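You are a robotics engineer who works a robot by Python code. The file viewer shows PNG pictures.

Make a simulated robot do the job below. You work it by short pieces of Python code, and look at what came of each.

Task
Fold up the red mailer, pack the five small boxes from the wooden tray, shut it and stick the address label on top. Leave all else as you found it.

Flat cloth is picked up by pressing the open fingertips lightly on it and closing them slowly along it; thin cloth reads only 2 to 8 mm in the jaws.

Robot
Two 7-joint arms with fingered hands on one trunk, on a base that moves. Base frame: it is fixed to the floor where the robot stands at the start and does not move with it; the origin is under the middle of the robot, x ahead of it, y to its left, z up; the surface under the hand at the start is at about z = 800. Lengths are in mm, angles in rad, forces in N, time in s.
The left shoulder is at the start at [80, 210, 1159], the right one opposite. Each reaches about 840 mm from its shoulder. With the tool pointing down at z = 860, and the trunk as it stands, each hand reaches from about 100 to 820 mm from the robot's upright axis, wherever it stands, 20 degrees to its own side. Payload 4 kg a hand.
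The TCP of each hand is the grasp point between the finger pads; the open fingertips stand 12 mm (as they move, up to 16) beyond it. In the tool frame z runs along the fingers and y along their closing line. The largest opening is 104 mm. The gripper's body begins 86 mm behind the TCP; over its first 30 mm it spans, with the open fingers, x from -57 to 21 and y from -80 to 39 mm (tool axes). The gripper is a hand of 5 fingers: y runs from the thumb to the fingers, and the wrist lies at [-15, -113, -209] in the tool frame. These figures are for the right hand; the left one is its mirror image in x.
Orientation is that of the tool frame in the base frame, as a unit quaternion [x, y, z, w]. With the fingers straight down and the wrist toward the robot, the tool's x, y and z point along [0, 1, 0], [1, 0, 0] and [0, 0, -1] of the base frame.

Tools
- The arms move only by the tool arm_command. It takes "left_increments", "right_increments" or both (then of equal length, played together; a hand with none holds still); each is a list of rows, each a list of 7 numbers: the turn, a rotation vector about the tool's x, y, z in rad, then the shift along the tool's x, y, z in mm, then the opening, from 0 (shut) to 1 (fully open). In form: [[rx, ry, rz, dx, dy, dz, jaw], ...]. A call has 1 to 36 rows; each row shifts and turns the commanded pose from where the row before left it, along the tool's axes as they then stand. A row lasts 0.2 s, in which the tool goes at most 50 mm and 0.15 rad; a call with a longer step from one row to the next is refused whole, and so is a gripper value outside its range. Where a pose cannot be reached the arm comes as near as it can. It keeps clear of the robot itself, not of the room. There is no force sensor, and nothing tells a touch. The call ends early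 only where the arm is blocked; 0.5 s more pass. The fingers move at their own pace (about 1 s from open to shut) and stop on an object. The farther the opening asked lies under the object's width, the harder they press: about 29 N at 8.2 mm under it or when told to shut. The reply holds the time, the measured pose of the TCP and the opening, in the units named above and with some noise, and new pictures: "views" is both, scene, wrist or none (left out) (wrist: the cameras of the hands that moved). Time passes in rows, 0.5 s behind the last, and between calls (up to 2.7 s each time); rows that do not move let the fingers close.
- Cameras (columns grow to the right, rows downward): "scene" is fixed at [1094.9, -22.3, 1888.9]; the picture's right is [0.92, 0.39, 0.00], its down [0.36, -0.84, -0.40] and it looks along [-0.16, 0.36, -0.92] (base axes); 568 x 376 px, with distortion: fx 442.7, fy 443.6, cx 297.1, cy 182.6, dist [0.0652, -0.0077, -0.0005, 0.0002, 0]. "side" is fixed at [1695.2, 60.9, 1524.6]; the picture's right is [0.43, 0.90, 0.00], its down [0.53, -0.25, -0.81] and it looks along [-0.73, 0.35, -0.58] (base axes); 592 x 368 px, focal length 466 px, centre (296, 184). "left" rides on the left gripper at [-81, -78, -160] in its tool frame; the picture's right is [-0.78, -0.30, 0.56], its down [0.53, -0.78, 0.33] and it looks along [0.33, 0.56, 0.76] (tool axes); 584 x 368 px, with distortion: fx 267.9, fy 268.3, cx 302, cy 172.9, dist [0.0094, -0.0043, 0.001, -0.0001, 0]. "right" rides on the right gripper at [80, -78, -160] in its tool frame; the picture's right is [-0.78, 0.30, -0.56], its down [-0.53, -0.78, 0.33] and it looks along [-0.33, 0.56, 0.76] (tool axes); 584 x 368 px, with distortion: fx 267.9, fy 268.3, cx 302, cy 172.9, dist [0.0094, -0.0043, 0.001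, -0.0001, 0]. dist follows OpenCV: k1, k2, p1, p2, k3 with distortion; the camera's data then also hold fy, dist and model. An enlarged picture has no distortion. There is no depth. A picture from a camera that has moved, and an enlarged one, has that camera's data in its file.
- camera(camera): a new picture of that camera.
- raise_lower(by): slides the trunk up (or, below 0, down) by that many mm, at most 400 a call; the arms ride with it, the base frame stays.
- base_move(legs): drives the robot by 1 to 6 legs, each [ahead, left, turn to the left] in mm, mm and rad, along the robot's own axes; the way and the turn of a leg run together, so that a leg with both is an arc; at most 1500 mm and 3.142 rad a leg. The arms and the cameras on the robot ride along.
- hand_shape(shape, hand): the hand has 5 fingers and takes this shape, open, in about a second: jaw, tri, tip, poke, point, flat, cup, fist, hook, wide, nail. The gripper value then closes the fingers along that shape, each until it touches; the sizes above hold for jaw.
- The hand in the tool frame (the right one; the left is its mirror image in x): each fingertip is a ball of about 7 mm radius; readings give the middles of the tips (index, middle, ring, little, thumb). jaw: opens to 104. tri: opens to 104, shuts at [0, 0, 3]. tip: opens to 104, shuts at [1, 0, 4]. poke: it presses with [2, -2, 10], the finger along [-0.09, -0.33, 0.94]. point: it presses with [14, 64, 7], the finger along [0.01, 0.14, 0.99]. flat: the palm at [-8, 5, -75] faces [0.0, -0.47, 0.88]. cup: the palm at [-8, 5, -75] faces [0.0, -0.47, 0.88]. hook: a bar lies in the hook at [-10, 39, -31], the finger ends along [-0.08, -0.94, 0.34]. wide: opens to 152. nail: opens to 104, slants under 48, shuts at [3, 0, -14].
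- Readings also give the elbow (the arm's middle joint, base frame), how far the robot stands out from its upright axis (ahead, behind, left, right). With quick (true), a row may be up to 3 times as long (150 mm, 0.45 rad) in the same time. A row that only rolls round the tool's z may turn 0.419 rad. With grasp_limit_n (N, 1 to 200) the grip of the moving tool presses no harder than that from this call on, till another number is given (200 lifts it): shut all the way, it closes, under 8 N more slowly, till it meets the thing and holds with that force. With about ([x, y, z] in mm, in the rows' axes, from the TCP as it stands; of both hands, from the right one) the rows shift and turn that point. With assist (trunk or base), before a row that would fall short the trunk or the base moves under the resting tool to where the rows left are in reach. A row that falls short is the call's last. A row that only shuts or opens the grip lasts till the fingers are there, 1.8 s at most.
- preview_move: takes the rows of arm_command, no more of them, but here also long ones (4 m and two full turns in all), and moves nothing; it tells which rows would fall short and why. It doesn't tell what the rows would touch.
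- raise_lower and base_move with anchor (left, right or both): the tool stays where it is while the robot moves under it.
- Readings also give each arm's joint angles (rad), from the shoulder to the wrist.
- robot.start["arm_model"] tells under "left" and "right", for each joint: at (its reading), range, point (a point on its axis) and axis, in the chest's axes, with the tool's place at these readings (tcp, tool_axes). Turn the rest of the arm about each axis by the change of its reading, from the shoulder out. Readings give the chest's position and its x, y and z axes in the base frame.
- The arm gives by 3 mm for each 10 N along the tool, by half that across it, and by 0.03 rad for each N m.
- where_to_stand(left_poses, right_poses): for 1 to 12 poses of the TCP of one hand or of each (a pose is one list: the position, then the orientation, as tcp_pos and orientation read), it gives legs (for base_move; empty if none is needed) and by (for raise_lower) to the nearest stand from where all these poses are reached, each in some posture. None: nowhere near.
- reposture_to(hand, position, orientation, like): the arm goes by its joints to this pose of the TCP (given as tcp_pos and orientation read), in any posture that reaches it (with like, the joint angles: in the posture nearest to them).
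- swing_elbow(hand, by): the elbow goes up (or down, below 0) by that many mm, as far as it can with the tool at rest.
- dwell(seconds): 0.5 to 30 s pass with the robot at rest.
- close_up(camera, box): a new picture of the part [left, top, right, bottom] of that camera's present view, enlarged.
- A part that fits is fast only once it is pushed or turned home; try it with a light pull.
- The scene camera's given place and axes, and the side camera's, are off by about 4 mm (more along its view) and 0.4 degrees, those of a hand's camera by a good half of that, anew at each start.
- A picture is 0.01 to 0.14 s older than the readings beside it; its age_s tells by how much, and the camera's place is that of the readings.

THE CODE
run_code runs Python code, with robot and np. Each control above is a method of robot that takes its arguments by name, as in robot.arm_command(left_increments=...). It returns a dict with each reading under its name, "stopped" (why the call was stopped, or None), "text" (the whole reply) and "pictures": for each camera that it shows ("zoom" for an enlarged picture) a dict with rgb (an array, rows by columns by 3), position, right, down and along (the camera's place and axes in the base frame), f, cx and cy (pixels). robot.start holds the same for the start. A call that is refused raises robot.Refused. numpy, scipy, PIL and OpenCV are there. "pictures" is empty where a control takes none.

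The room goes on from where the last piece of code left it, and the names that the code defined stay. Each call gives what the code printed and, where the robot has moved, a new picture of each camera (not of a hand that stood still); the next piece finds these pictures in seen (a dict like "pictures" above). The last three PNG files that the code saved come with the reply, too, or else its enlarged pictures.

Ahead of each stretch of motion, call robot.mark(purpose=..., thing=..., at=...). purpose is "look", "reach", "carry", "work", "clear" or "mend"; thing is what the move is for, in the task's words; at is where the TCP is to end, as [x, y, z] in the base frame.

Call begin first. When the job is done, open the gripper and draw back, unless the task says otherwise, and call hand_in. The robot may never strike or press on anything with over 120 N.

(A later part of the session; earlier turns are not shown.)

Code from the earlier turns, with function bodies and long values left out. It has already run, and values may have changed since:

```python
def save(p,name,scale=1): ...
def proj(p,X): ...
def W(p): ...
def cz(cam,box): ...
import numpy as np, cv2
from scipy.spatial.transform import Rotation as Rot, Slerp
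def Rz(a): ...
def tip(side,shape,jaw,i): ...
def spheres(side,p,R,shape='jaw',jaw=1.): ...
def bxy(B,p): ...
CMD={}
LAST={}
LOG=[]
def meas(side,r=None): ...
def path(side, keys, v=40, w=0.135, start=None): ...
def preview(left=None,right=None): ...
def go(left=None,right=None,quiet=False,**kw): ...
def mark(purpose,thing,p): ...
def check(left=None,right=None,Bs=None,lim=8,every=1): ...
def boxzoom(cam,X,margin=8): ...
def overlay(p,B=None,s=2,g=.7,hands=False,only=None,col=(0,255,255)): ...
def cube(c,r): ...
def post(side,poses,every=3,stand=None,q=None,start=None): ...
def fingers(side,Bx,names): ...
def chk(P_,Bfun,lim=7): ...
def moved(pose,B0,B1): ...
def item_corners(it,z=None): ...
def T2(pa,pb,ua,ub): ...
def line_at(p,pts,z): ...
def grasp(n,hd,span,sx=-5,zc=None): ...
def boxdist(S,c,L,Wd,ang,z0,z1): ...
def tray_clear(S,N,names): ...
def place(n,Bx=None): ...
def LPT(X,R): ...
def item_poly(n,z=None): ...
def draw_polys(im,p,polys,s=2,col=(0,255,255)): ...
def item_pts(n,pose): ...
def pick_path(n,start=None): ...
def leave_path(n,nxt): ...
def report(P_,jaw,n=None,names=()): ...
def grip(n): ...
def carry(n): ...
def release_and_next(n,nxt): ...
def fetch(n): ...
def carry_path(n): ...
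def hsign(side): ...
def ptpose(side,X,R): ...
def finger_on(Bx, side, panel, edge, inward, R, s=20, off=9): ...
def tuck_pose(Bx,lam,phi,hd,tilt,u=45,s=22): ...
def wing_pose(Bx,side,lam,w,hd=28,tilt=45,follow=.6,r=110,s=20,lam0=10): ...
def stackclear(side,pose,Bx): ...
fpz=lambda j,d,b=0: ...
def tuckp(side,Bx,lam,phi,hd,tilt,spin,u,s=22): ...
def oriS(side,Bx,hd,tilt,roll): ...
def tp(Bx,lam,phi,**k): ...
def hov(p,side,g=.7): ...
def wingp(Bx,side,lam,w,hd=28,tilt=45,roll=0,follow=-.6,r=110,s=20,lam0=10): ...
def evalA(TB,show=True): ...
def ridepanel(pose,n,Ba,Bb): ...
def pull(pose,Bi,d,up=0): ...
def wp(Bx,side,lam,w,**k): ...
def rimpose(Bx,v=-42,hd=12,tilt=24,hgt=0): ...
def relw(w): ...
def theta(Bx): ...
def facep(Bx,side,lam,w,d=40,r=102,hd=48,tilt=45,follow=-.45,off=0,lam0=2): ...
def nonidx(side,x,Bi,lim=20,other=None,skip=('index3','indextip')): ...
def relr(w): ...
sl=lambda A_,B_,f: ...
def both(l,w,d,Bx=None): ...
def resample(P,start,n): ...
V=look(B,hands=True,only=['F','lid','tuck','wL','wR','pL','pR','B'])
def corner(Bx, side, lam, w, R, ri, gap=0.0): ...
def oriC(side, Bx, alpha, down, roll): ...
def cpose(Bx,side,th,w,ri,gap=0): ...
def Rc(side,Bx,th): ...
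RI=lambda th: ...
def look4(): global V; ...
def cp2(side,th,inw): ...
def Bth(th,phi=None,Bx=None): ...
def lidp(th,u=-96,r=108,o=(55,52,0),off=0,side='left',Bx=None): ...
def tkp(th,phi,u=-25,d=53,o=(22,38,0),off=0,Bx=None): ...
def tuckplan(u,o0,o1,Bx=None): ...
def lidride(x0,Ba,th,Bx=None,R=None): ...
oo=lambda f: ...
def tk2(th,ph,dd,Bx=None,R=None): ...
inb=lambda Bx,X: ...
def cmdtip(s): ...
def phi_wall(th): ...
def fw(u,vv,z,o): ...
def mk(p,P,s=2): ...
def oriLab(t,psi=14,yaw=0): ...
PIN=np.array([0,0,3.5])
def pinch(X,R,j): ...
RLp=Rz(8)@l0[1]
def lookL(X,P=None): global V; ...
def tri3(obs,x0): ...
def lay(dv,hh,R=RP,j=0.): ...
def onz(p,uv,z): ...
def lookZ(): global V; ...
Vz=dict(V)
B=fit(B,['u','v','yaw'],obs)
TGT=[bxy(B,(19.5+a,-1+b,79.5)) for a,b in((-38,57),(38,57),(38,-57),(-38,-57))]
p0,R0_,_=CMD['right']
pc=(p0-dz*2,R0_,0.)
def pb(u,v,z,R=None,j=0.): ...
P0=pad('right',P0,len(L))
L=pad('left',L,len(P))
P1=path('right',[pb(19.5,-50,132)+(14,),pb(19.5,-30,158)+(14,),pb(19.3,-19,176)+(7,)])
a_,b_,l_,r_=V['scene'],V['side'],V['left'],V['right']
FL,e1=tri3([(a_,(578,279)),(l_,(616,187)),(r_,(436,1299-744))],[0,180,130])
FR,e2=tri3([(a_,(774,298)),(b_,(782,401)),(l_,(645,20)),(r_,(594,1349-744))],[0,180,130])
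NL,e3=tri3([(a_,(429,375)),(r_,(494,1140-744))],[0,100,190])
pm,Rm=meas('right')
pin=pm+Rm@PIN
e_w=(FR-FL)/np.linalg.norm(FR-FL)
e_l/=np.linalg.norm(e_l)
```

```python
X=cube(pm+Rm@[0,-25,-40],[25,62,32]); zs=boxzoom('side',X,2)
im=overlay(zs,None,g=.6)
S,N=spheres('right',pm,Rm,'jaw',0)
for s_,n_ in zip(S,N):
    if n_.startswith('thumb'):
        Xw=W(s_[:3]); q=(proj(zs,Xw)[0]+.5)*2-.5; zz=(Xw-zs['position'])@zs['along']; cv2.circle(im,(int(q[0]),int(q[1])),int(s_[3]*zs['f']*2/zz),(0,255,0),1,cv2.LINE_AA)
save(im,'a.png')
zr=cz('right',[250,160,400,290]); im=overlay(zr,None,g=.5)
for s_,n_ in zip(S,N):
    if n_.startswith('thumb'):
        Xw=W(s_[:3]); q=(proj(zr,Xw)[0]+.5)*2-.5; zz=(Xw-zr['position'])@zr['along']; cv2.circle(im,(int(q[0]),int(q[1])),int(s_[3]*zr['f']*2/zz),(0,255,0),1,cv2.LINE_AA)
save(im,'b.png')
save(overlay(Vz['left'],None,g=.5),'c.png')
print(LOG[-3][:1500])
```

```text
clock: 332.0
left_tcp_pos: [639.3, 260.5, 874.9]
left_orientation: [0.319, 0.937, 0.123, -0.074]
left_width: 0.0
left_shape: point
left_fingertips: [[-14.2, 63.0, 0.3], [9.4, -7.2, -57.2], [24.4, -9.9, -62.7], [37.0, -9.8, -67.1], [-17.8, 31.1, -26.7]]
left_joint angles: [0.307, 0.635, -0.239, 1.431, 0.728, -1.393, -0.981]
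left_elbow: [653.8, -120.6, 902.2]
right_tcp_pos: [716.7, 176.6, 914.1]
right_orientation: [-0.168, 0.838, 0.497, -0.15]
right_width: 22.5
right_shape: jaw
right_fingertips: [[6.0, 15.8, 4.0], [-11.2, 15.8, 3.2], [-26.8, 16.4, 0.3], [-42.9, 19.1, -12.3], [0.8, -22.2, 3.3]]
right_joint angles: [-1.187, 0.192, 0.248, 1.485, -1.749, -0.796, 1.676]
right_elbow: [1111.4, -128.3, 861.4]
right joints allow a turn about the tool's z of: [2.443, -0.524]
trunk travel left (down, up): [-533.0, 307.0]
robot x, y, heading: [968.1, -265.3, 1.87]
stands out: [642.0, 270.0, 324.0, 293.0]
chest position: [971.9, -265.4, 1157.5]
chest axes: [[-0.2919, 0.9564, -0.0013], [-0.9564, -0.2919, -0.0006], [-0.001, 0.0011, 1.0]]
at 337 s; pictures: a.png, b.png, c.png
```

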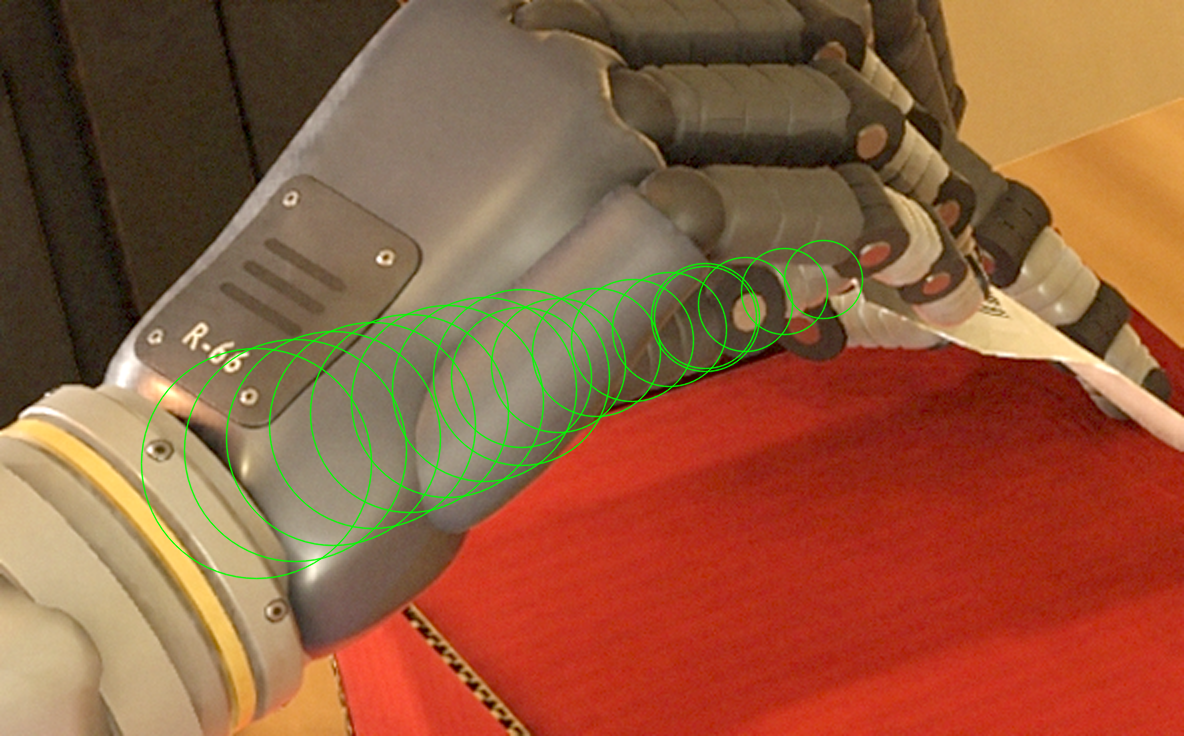

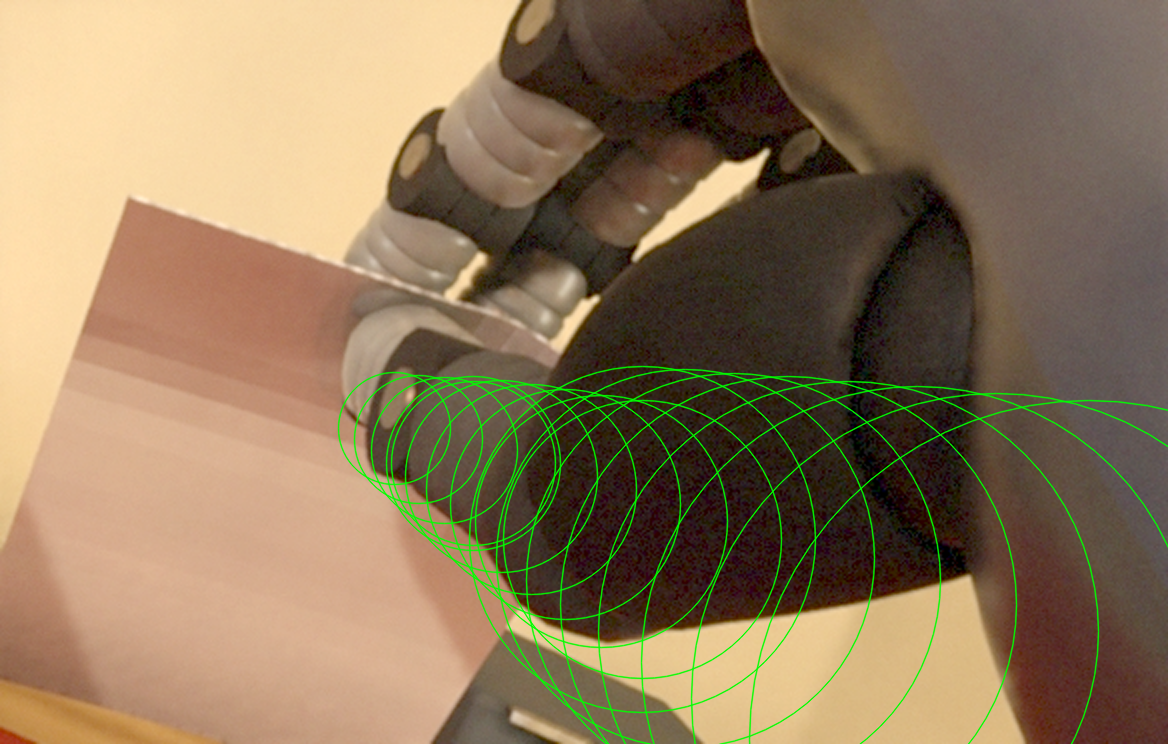

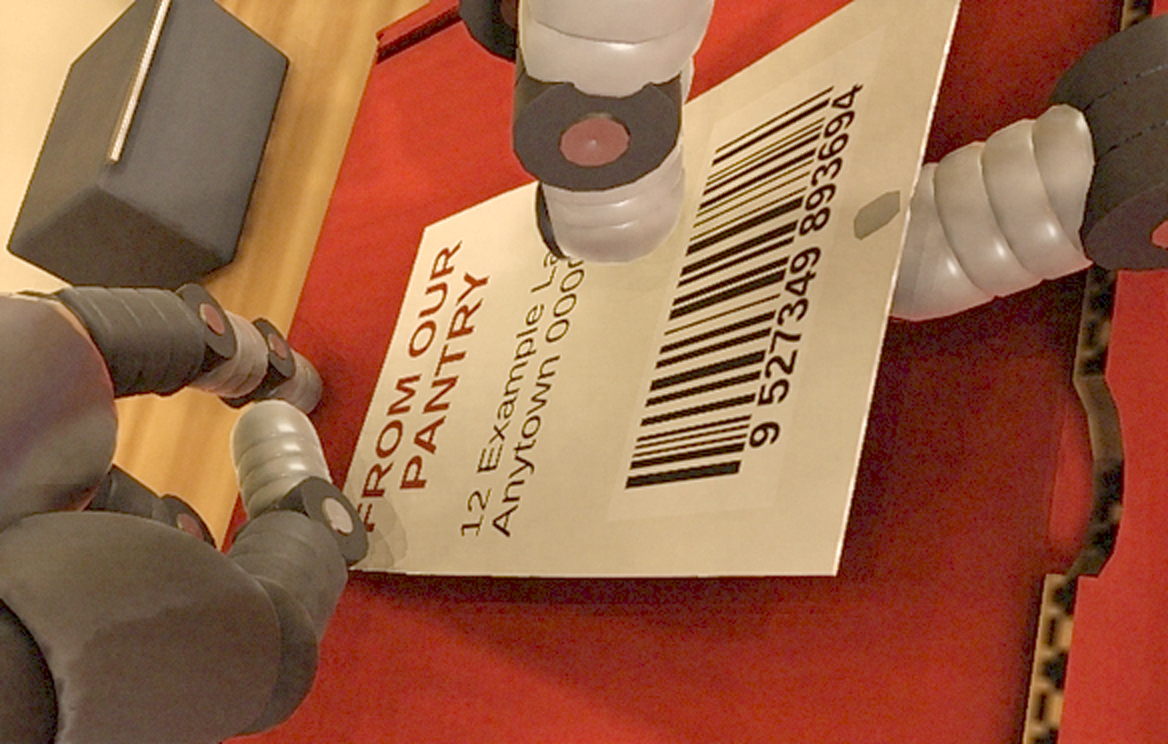

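```python
ex=Rz(B['yaw'])@np.array([1.,0,0]); ax=np.cross(e_w,ex); Qc=Rot.from_rotvec(ax/np.linalg.norm(ax)*np.arcsin(np.linalg.norm(ax))*.9).as_matrix()
pin_c=CMD['right'][0]+CMD['right'][1]@PIN; off=Qc@((FL+FR)/2-pin_c); print('offset of the far edge',Rz(-B['yaw'])@off)
RQ2=Qc@CMD['right'][1]
tgt=bxy(B,(19.5,55.5,88))-off; print(inb(B,tgt))
P=path('right',[pinch(tgt,RQ2,0.)+(7,)],w=.05); print(len(P))
mark('carry','address label: lay it on the lid',P[-1][0]); go(None,P); print(LAST['right_fingertips'])
lookL(cube(bxy(B,(18,20,115)),[70,65,45]),TGT)
```

```text
offset of the far edge [  2.2  68.  -72.8]
[ 17.3 -12.5 160.8]
3
left at [-117.9  165.6   75.5] off [ 2.1 -0.1  2.6] rot 0.022 w 0.0 q [0.43, 0.69, -0.18, 1.33, 0.81, -1.46, -1.14] elbow [-167.4 -202.3  112.8]
right at [  4.1 106.8 164.4] off [ 0.4 -0.3  2.1] rot 0.005 w 4.4 q [-1.13, 0.35, 0.33, 1.46, -1.72, -0.7, 1.65] elbow [ 253.6 -332.9   70.9]
clock 337.7 stand [ 114.2 -438.6   90.1   -1. ]
[[6.8, 7.9, 3.2], [-11.2, 8.1, 3.6], [-27.0, 5.3, -0.1], [-42.1, 6.6, -12.0], [1.0, -3.1, 1.5]]
at 338 s; pictures: scene, right, side, a.png, b.png, c.png
```

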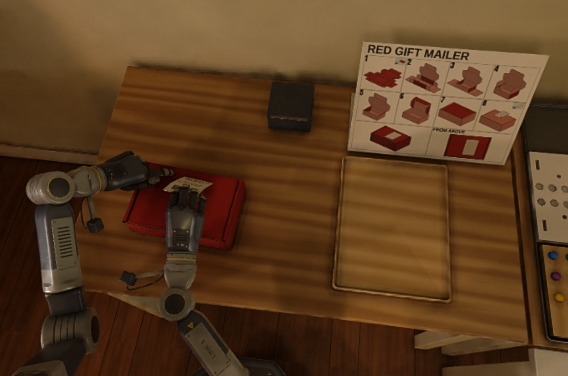

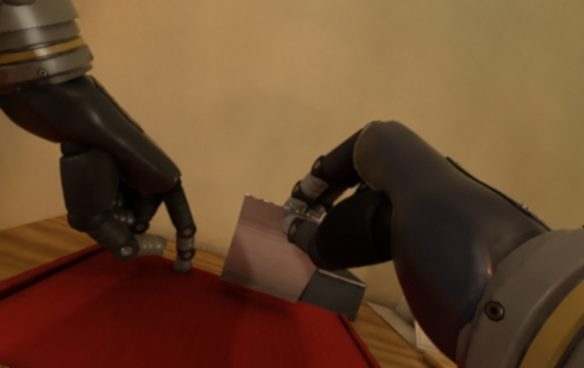

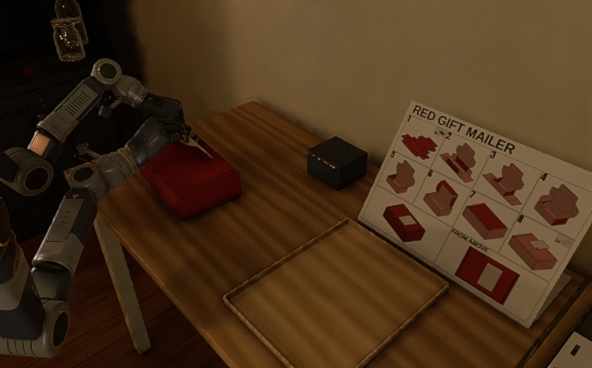

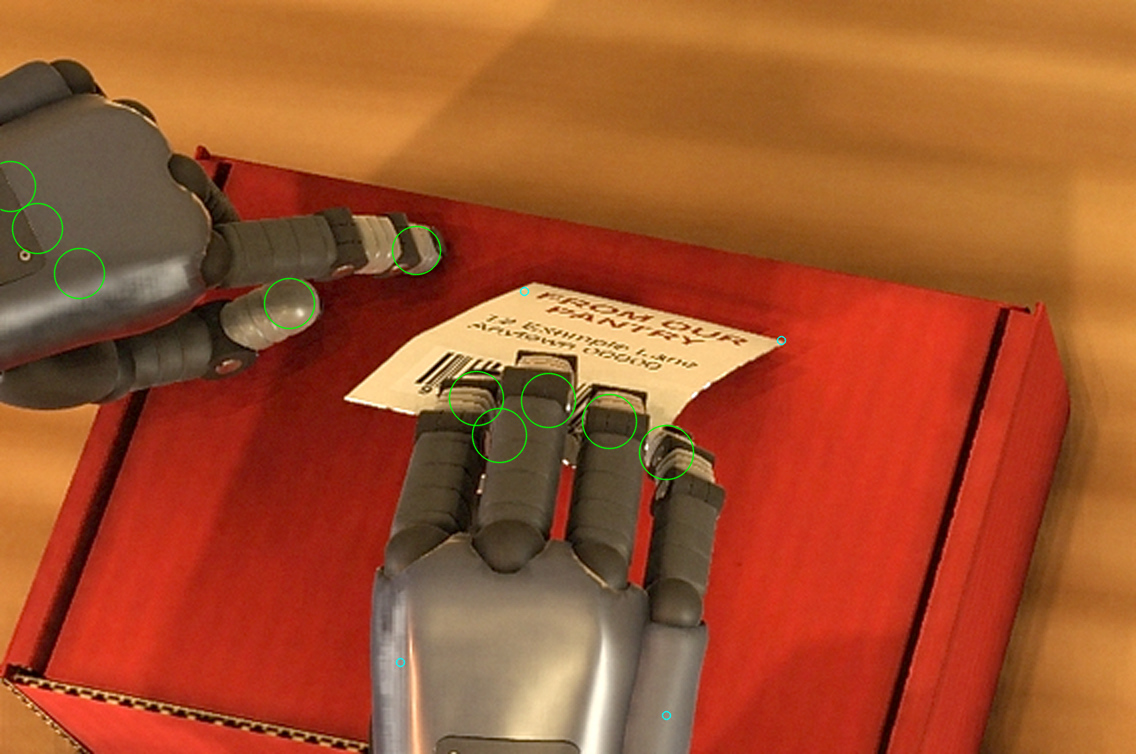

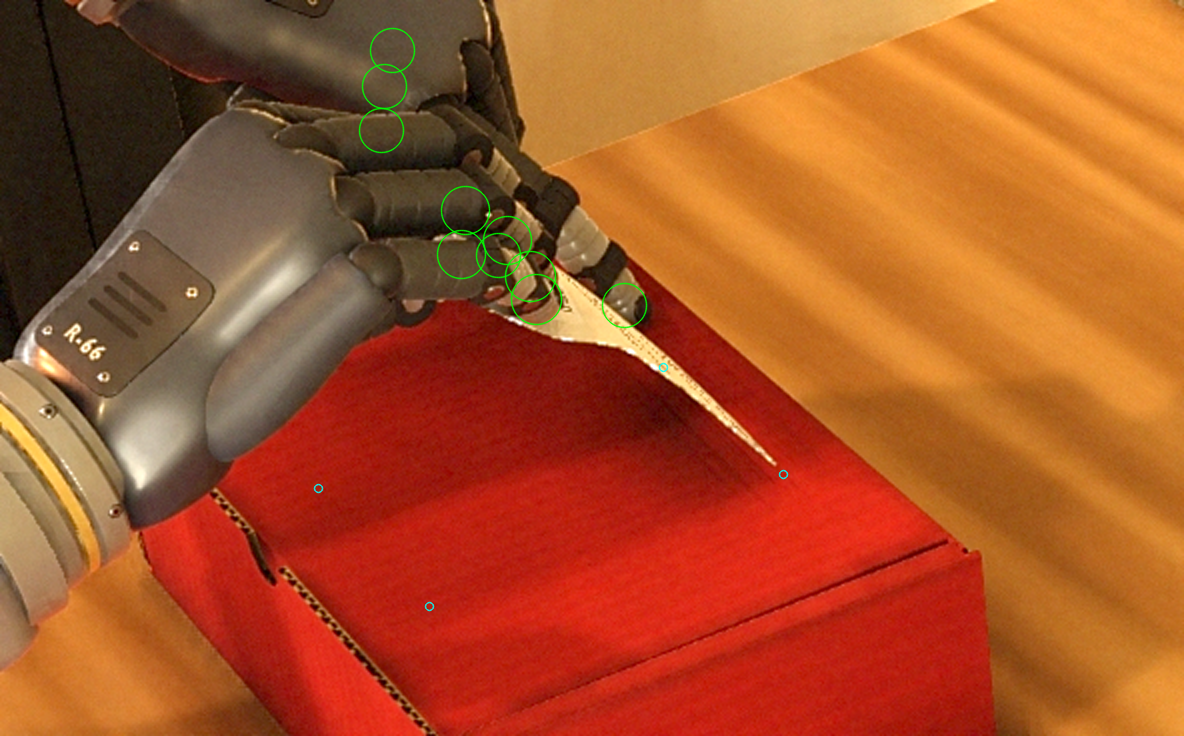

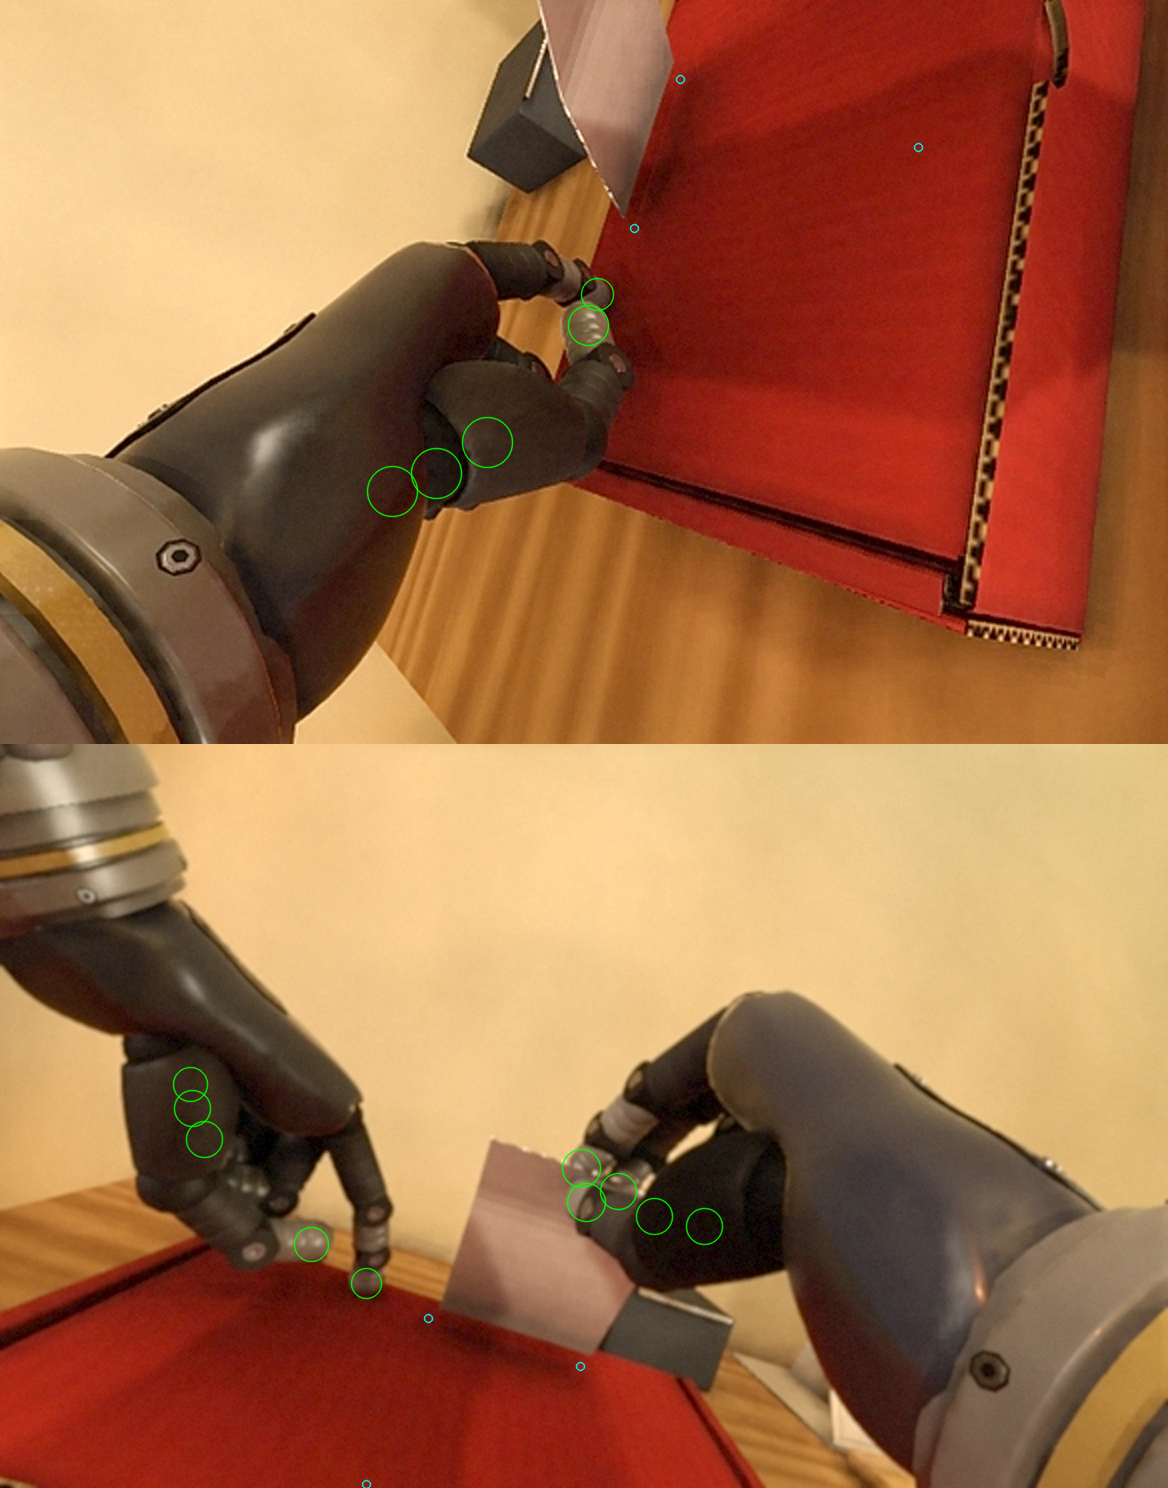

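```python
a_,b_,l_,r_=V['scene'],V['side'],V['left'],V['right']
FL,e1=tri3([(a_,(533,281)),(l_,(623,217)),(r_,(441,1309-744))],[0,180,130]); FR,e2=tri3([(a_,(787,339)),(b_,(777,465)),(l_,(674,63)),(r_,(594,1354-744))],[0,180,130]); NL,e3=tri3([(a_,(344,398)),(r_,(493,1139-744))],[0,100,190])
pm,Rm=meas('right'); pin=pm+Rm@PIN
for n_,X,e in(('FL',FL,e1),('FR',FR,e2),('NL',NL,e3),('pin',pin,0)): print(n_,inb(B,X),round(e,1))
print('width',np.linalg.norm(FR-FL),'chord',np.linalg.norm(FL-NL),'cmd pin',inb(B,CMD['right'][0]+CMD['right'][1]@PIN))
print('thumb',inb(B,pm+Rm@np.array(LAST['right_fingertips'][4])))
e_w=(FR-FL)/np.linalg.norm(FR-FL); e_l=(FL-NL); e_l/=np.linalg.norm(e_l); print(Rz(-B['yaw'])@e_w*57.3,Rz(-B['yaw'])@e_l*57.3)
```

```text
FL [-15.2  57.9  85. ] 0.6
FR [60.7 53.7 86.8] 1.1
NL [-21.9 -17.2 170.3] 0.0
pin [ 17.7 -12.7 162.9] 0
width 76.08742133964273 chord 113.83356805483281 cmd pin [ 17.3 -12.5 160.8]
thumb [ 17.1 -16.1 161.2]
[57.2 -3.1  1.4] [  3.3  37.8 -43. ]
at 338 s; pictures: none, as the robot has not moved
```

```python
ax=np.cross(e_w,ex); Qc=Rot.from_rotvec(ax/np.linalg.norm(ax)*np.arcsin(np.linalg.norm(ax))*.85).as_matrix()
pin_c=CMD['right'][0]+CMD['right'][1]@PIN; off=Qc@((FL+FR)/2-pin_c); RQ3=Qc@CMD['right'][1]
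t0=inb(B,bxy(B,(19.5,55.5,86.3))-off); print(t0)
def lay2(dv,hh,j=0.): return pinch(bxy(B,(t0[0]+.4,55.5-dv+1.0,79.7+hh-5.2)),RQ3,j)
P=[pinch(bxy(B,t0),RQ3,0.)]+path('right',[pinch(bxy(B,t0-[0,0,7]),RQ3,0.)+(4,),lay2(80,67)+(9,),lay2(90,51)+(10,),lay2(96.5,34)+(10,),lay2(100,21.5)+(7,)],start=pinch(bxy(B,t0),RQ3,0.))
check(None,P,B,9); print(len(P))
mark('carry','address label: lay it on the lid',P[-1][0]); go(None,P); print(LAST['right_fingertips']); 
lookL(cube(bxy(B,(18,5,92)),[60,68,22]),TGT)
```

```text
[ 18.7 -12.9 161.3]
9 right [  2.9  77.4 103.1] {'F': (8.6, 'thumb2'), 'lid': (8.9, 'thumbtip')}
10 right [ 2.8 76.  97.5] {'F': (2.8, 'thumb2'), 'lid': (3.3, 'thumbtip'), 'tuck': (3.7, 'thumb2')}
11
left at [-117.9  165.5   75.6] off [ 2.2 -0.3  2.7] rot 0.022 w 0.0 q [0.43, 0.69, -0.18, 1.33, 0.81, -1.46, -1.14] elbow [-167.4 -202.3  112.8]
right at [ 2.2 75.4 99.4] off [-0.5 -0.6  1.9] rot 0.004 w 4.4 q [-1.14, 0.22, 0.25, 1.39, -1.87, -0.78, 1.93] elbow [ 285.7 -350.2   59.2]
clock 340.3 stand [ 114.2 -438.6   90.1   -0.9]
[[6.8, 7.9, 3.2], [-10.7, 9.1, 4.4], [-27.0, 5.3, -0.1], [-43.0, 5.4, -11.9], [1.0, -3.1, 1.5]]
at 340 s; pictures: scene, right, side, a.png, b.png, c.png
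```

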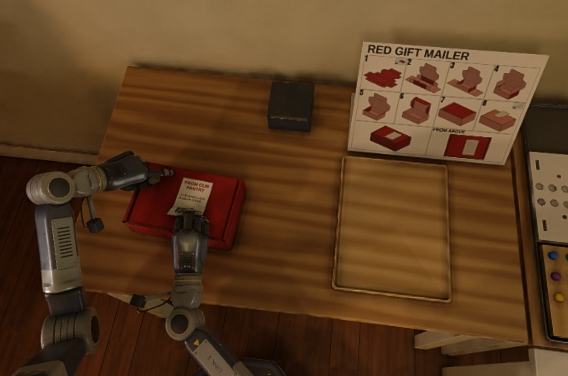

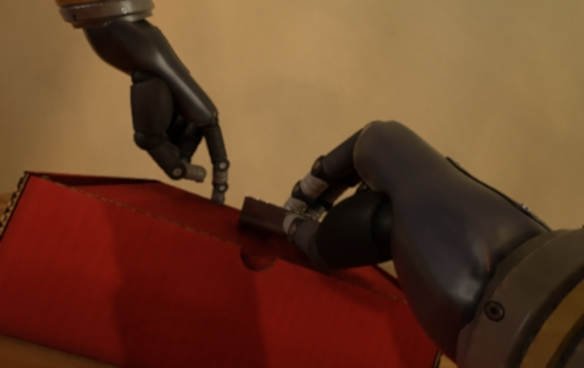

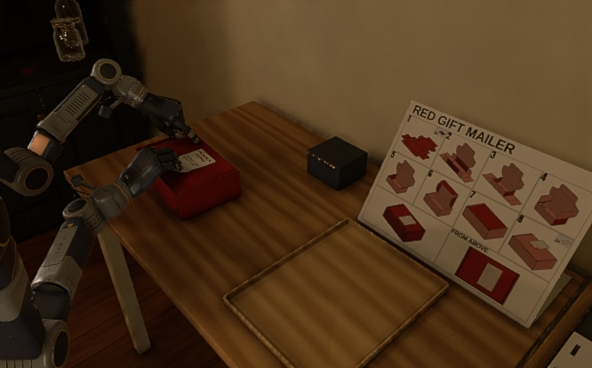

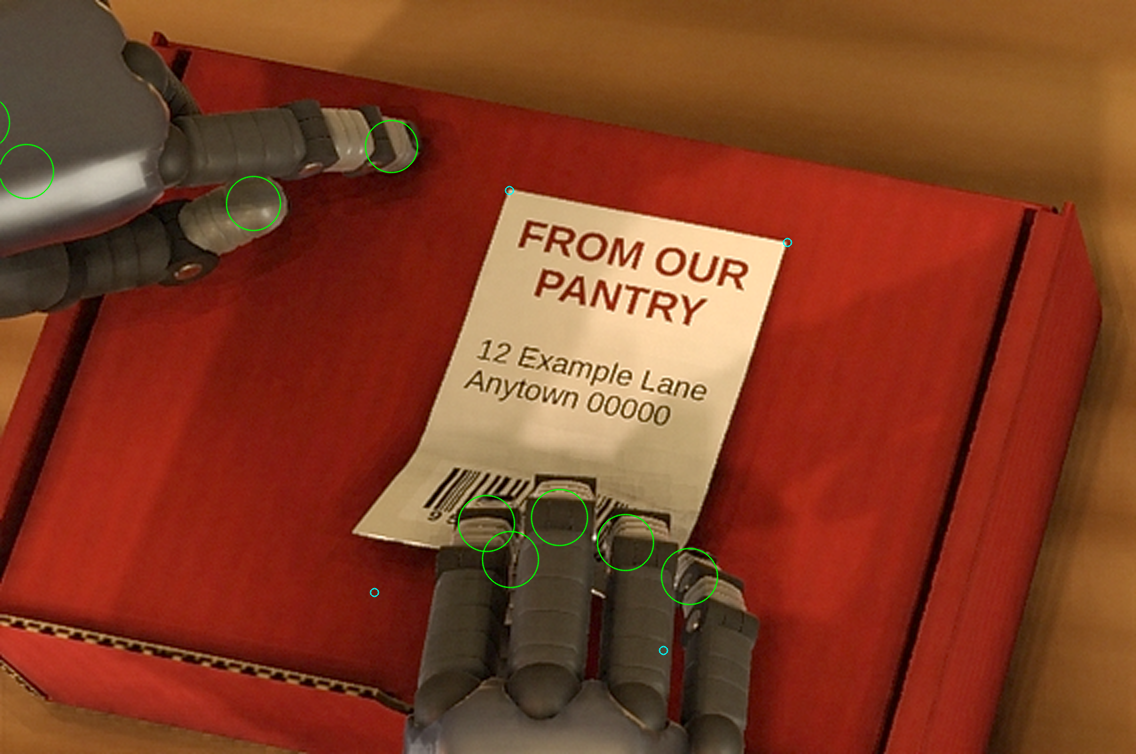

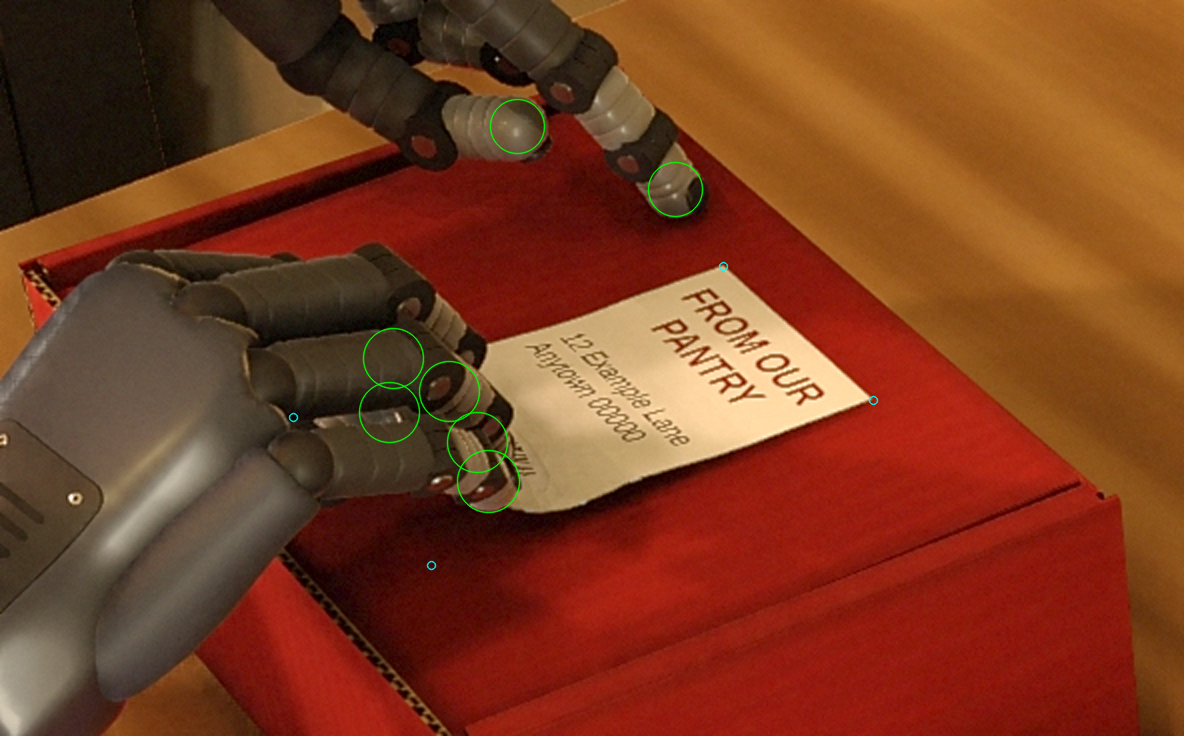

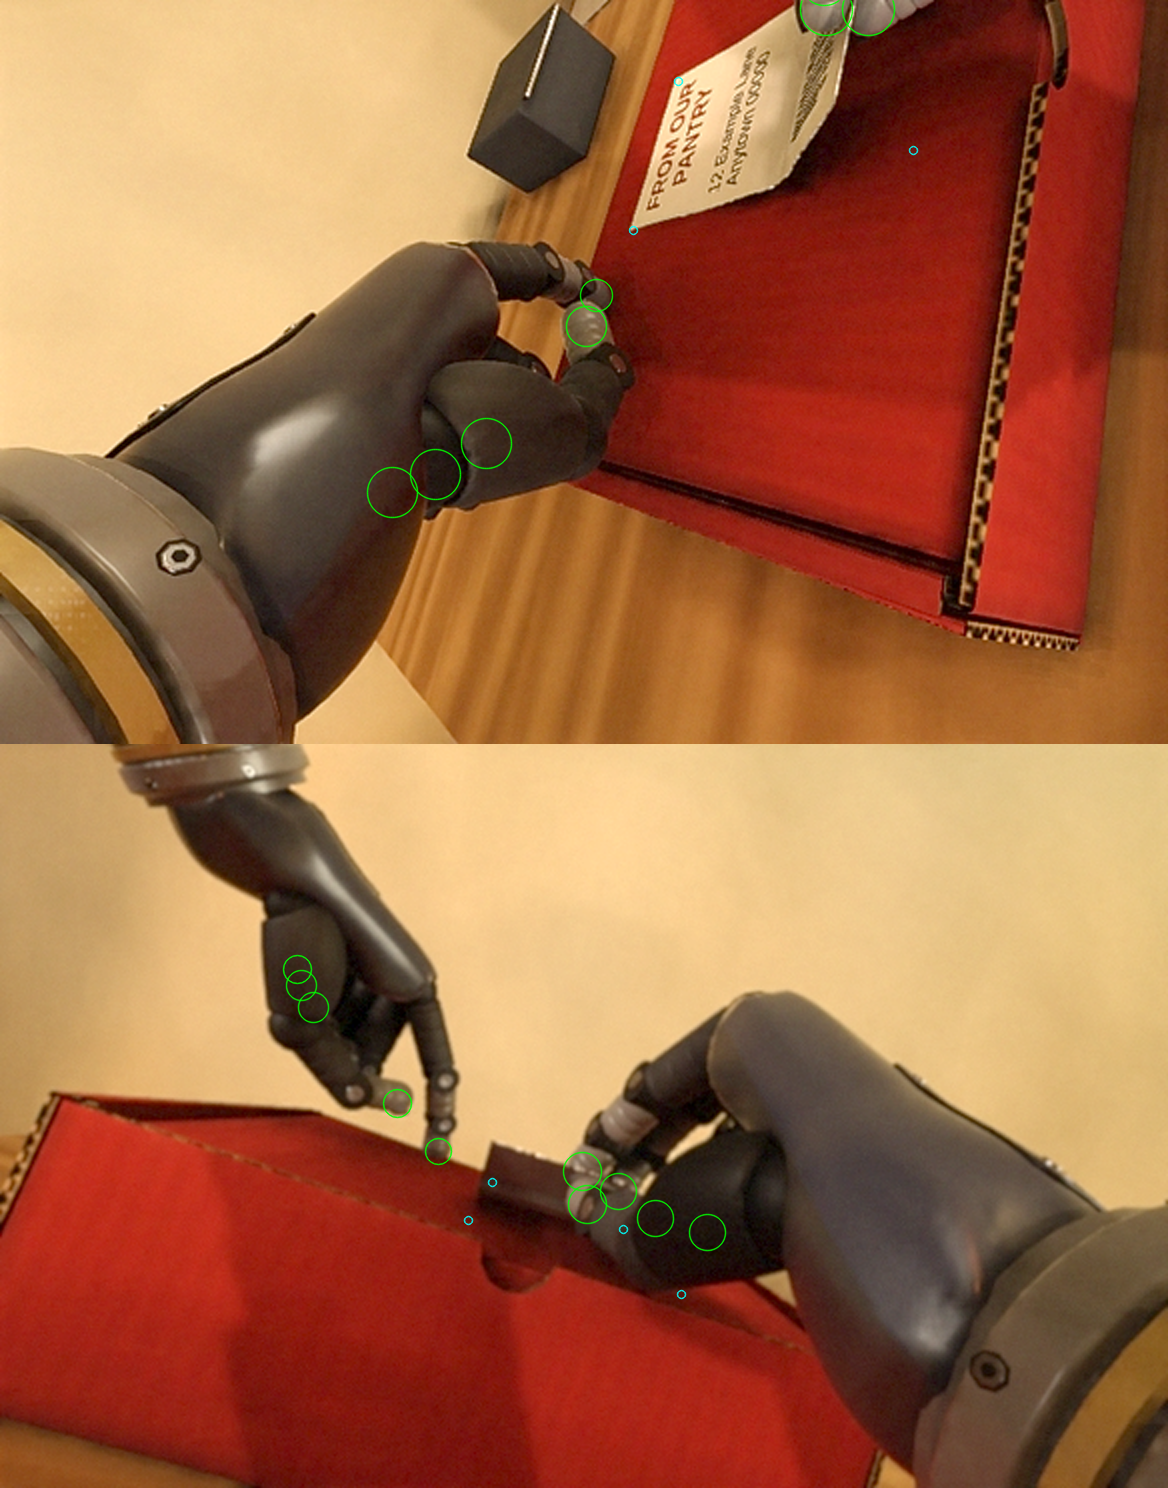

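```python
def lp(u,v,z,R=None): return LPT(bxy(B,(u,v,z)),RLp if R is None else R)
zp=80.6
L1=path('left',[lp(-47,60,95)+(12,),lp(10,49,96)+(28,),lp(19,48,88)+(10,),lp(19,48,zp)+(5,)])
L1=L1+[L1[-1]]
L2=path('left',[lp(50,48,zp),lp(50,35,zp-.2),lp(-11,35,zp-.2),lp(-11,22,zp-.4),lp(48,22,zp-.4),lp(16,15,zp-.8)],v=14,start=L1[-1])
for x in (L1+L2)[6::2]: print(inb(B,x[0]+x[1]@tip('left','point',1,0)),nonidx('left',x,B,6,other=spheres('right',*CMD['right'][:2],'jaw',0)))
preview(L1+L2,None)
```

```text
[19.  48.  80.6] {'lid': (-0.1, 'thumb2')}
[49.6 48.5 80.6] {'lid': (-0.1, 'thumb2'), 'other': (12.0, 'thumb2/indextip')}
[43.1 34.9 80.4] {'lid': (-0.2, 'thumb2'), 'other': (8.3, 'thumb2/indextip')}
[ 6.5 35.1 80.4] {'lid': (-0.2, 'thumb2')}
[-11.3  28.3  80.3] {'lid': (-0.3, 'thumb2')}
[ 7.4 20.7 80.2] {'lid': (-0.3, 'thumb2'), 'other': (28.0, 'thumbtip/indextip')}
[44.1 22.4 80.2] {'lid': (-0.3, 'thumb2'), 'other': (1.3, 'thumb2/indextip')}
[36.3 18.7 80. ] {'lid': (-0.4, 'thumb2'), 'other': (6.8, 'thumb2/indextip')}
22 rows: every row is in reach
at 340 s; pictures: scene, side
```

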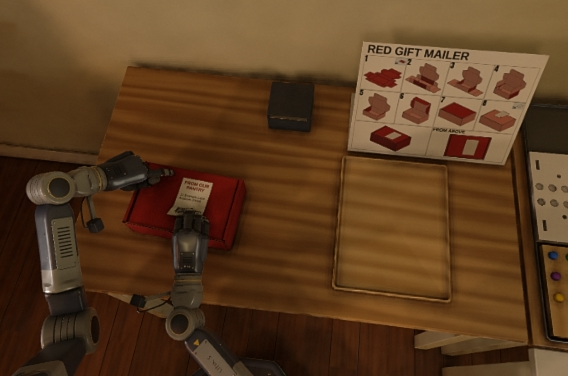

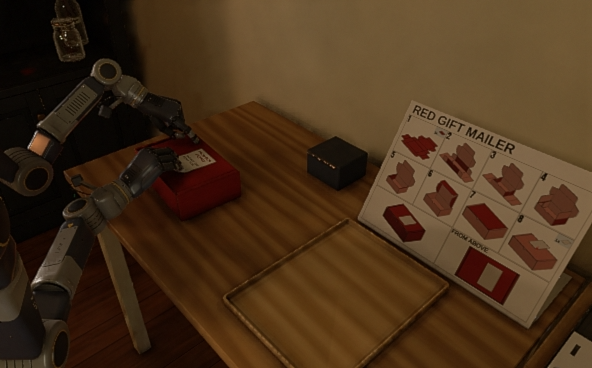

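```python
J,e=tri3([(a_,(187,272)),(b_,(423,146)),(r_,(356,1093-744)),(l_,(617,362))],[-100,150,100]); pl,Rl_=meas('left'); print(inb(B,J),e,Rl_.T@(J-pl),'index',inb(B,pl+Rl_@np.array(LAST['left_fingertips'][0])))
RL2=Rz(-15)@RLp
L1=path('left',[lp(-47,60,95)+(12,),lp(10,49,96,sl(RLp,RL2,.85))+(28,),lp(19,48,88,RL2)+(10,),lp(19,48,zp,RL2)+(5,)])
L1=L1+[L1[-1]]
L2=path('left',[lp(50,48,zp,RL2),lp(50,35,zp-.2,RL2),lp(-11,35,zp-.2,RL2),lp(-11,22,zp-.4,RL2),lp(46,23,zp-.4,RL2),lp(17,14,zp-.8,RL2)],v=14,start=L1[-1])
for x in (L1+L2)[6::2]+[L2[-1]]: print(inb(B,x[0]+x[1]@tip('left','point',1,0)),nonidx('left',x,B,6,other=spheres('right',*CMD['right'][:2],'jaw',0)))
preview(L1+L2,None); post('left',L1+L2,5)
```

```text
[-81.7   8.5 143.9] 29.510720982882894 [-18.9  18.7 -72. ] index [-50.8  59.9  84.9]
[19.  48.  80.6] {'lid': (-0.2, 'thumb2')}
[49.4 48.6 80.6] {'lid': (-0.2, 'thumb2')}
[44.1 34.9 80.4] {'lid': (-0.3, 'thumb2'), 'other': (27.3, 'thumb2/indextip')}
[ 8.8 35.  80.4] {'lid': (-0.3, 'thumb2')}
[-11.3  31.5  80.3] {'lid': (-0.3, 'thumb2')}
[ 3.8 21.3 80.2] {'lid': (-0.4, 'thumb2')}
[40.7 23.4 80.2] {'lid': (-0.4, 'thumb2'), 'other': (21.7, 'thumb2/indextip')}
[36.2 19.1 80. ] {'lid': (-0.5, 'thumb2'), 'other': (20.9, 'thumb3/indextip')}
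[17.  14.  79.8] {'lid': (-0.7, 'thumb2'), 'other': (26.8, 'thumbtip/indextip')}
22 rows: every row is in reach
  left 0 [0.41, 0.7, -0.19, 1.35, 0.79, -1.48, -1.1] elbow [-170. -199.  117.] wrist [-220.   54.  271.] err 0.0
  left 5 [0.33, 0.74, -0.24, 1.25, 0.89, -1.5, -1.26] elbow [-160. -186.  124.] wrist [-183.   83.  257.] err 0.0
  left 10 [0.31, 0.68, -0.25, 1.34, 0.87, -1.5, -1.19] elbow [-152. -197.  114.] wrist [-159.   67.  257.] err 0.0
  left 15 [0.41, 0.69, -0.22, 1.32, 0.91, -1.58, -1.29] elbow [-169. -202.  115.] wrist [-214.   59.  257.] err 0.0
  left 20 [0.34, 0.64, -0.25, 1.4, 0.87, -1.54, -1.2] elbow [-154. -208.  107.] wrist [-168.   52.  257.] err 0.0
  left 21 [0.38, 0.64, -0.23, 1.4, 0.89, -1.57, -1.24] elbow [-159. -210.  107.] wrist [-188.   49.  257.] err 0.0
at 340 s; pictures: scene, side
```

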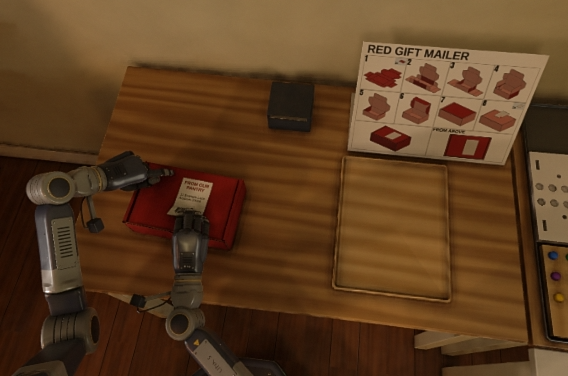

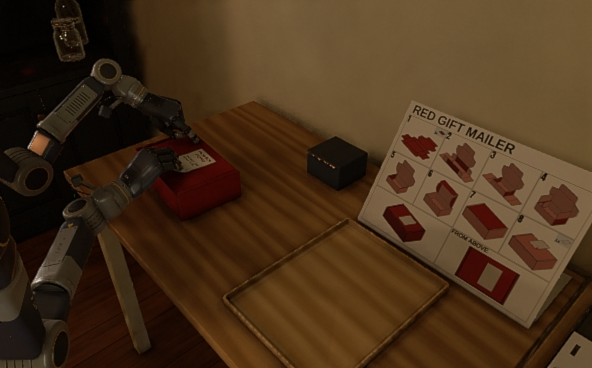

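```python
a_,b_,l_,r_=V['scene'],V['side'],V['left'],V['right']
J,e=tri3([(a_,(187,272)),(b_,(423,146)),(r_,(356,1093-744)),(l_,(617,362))],[-100,150,100]); print(inb(B,J),e,Rl_.T@(J-pl))
Lall=L1+L2
if inb(B,J)[2]>93:
    mark('work','address label: rub it down',Lall[11][0]); go(Lall[:12],None); lookL(cube(bxy(B,(18,5,92)),[60,68,22]),TGT); fingers('left',B,['lid'])
```

```text
[-85.1   9.3 100.9] 1.5647223134864212 [-25.5   8.5 -30.6]
left at [-44.9 147.8  73.6] off [ 2.5 -0.2  1.8] rot 0.019 w 0.0 q [0.34, 0.69, -0.23, 1.33, 0.9, -1.53, -1.24] elbow [-151.8 -197.   114.3]
right at [ 2.3 76.2 99.3] off [-0.5  0.1  1.8] rot 0.004 w 4.2 q [-1.14, 0.22, 0.25, 1.38, -1.87, -0.78, 1.93] elbow [ 285.7 -350.2   59.2]
clock 343.1 stand [ 114.3 -438.7   90.1   -0.5]
tips [[-14.8, 65.5, -2.2], [9.4, -7.2, -57.2], [24.4, -9.9, -62.7], [37.0, -9.8, -67.1], [-17.8, 31.1, -26.7]] w 0.0
lid [[31.0, 205.6, -6.6], [-48.7, 229.0, -51.2], [-58.1, 218.5, -59.2], [-63.9, 208.7, -66.1], [-0.2, 228.8, -23.2]]
at 343 s; pictures: scene, left, side, a.png, b.png, c.png
```

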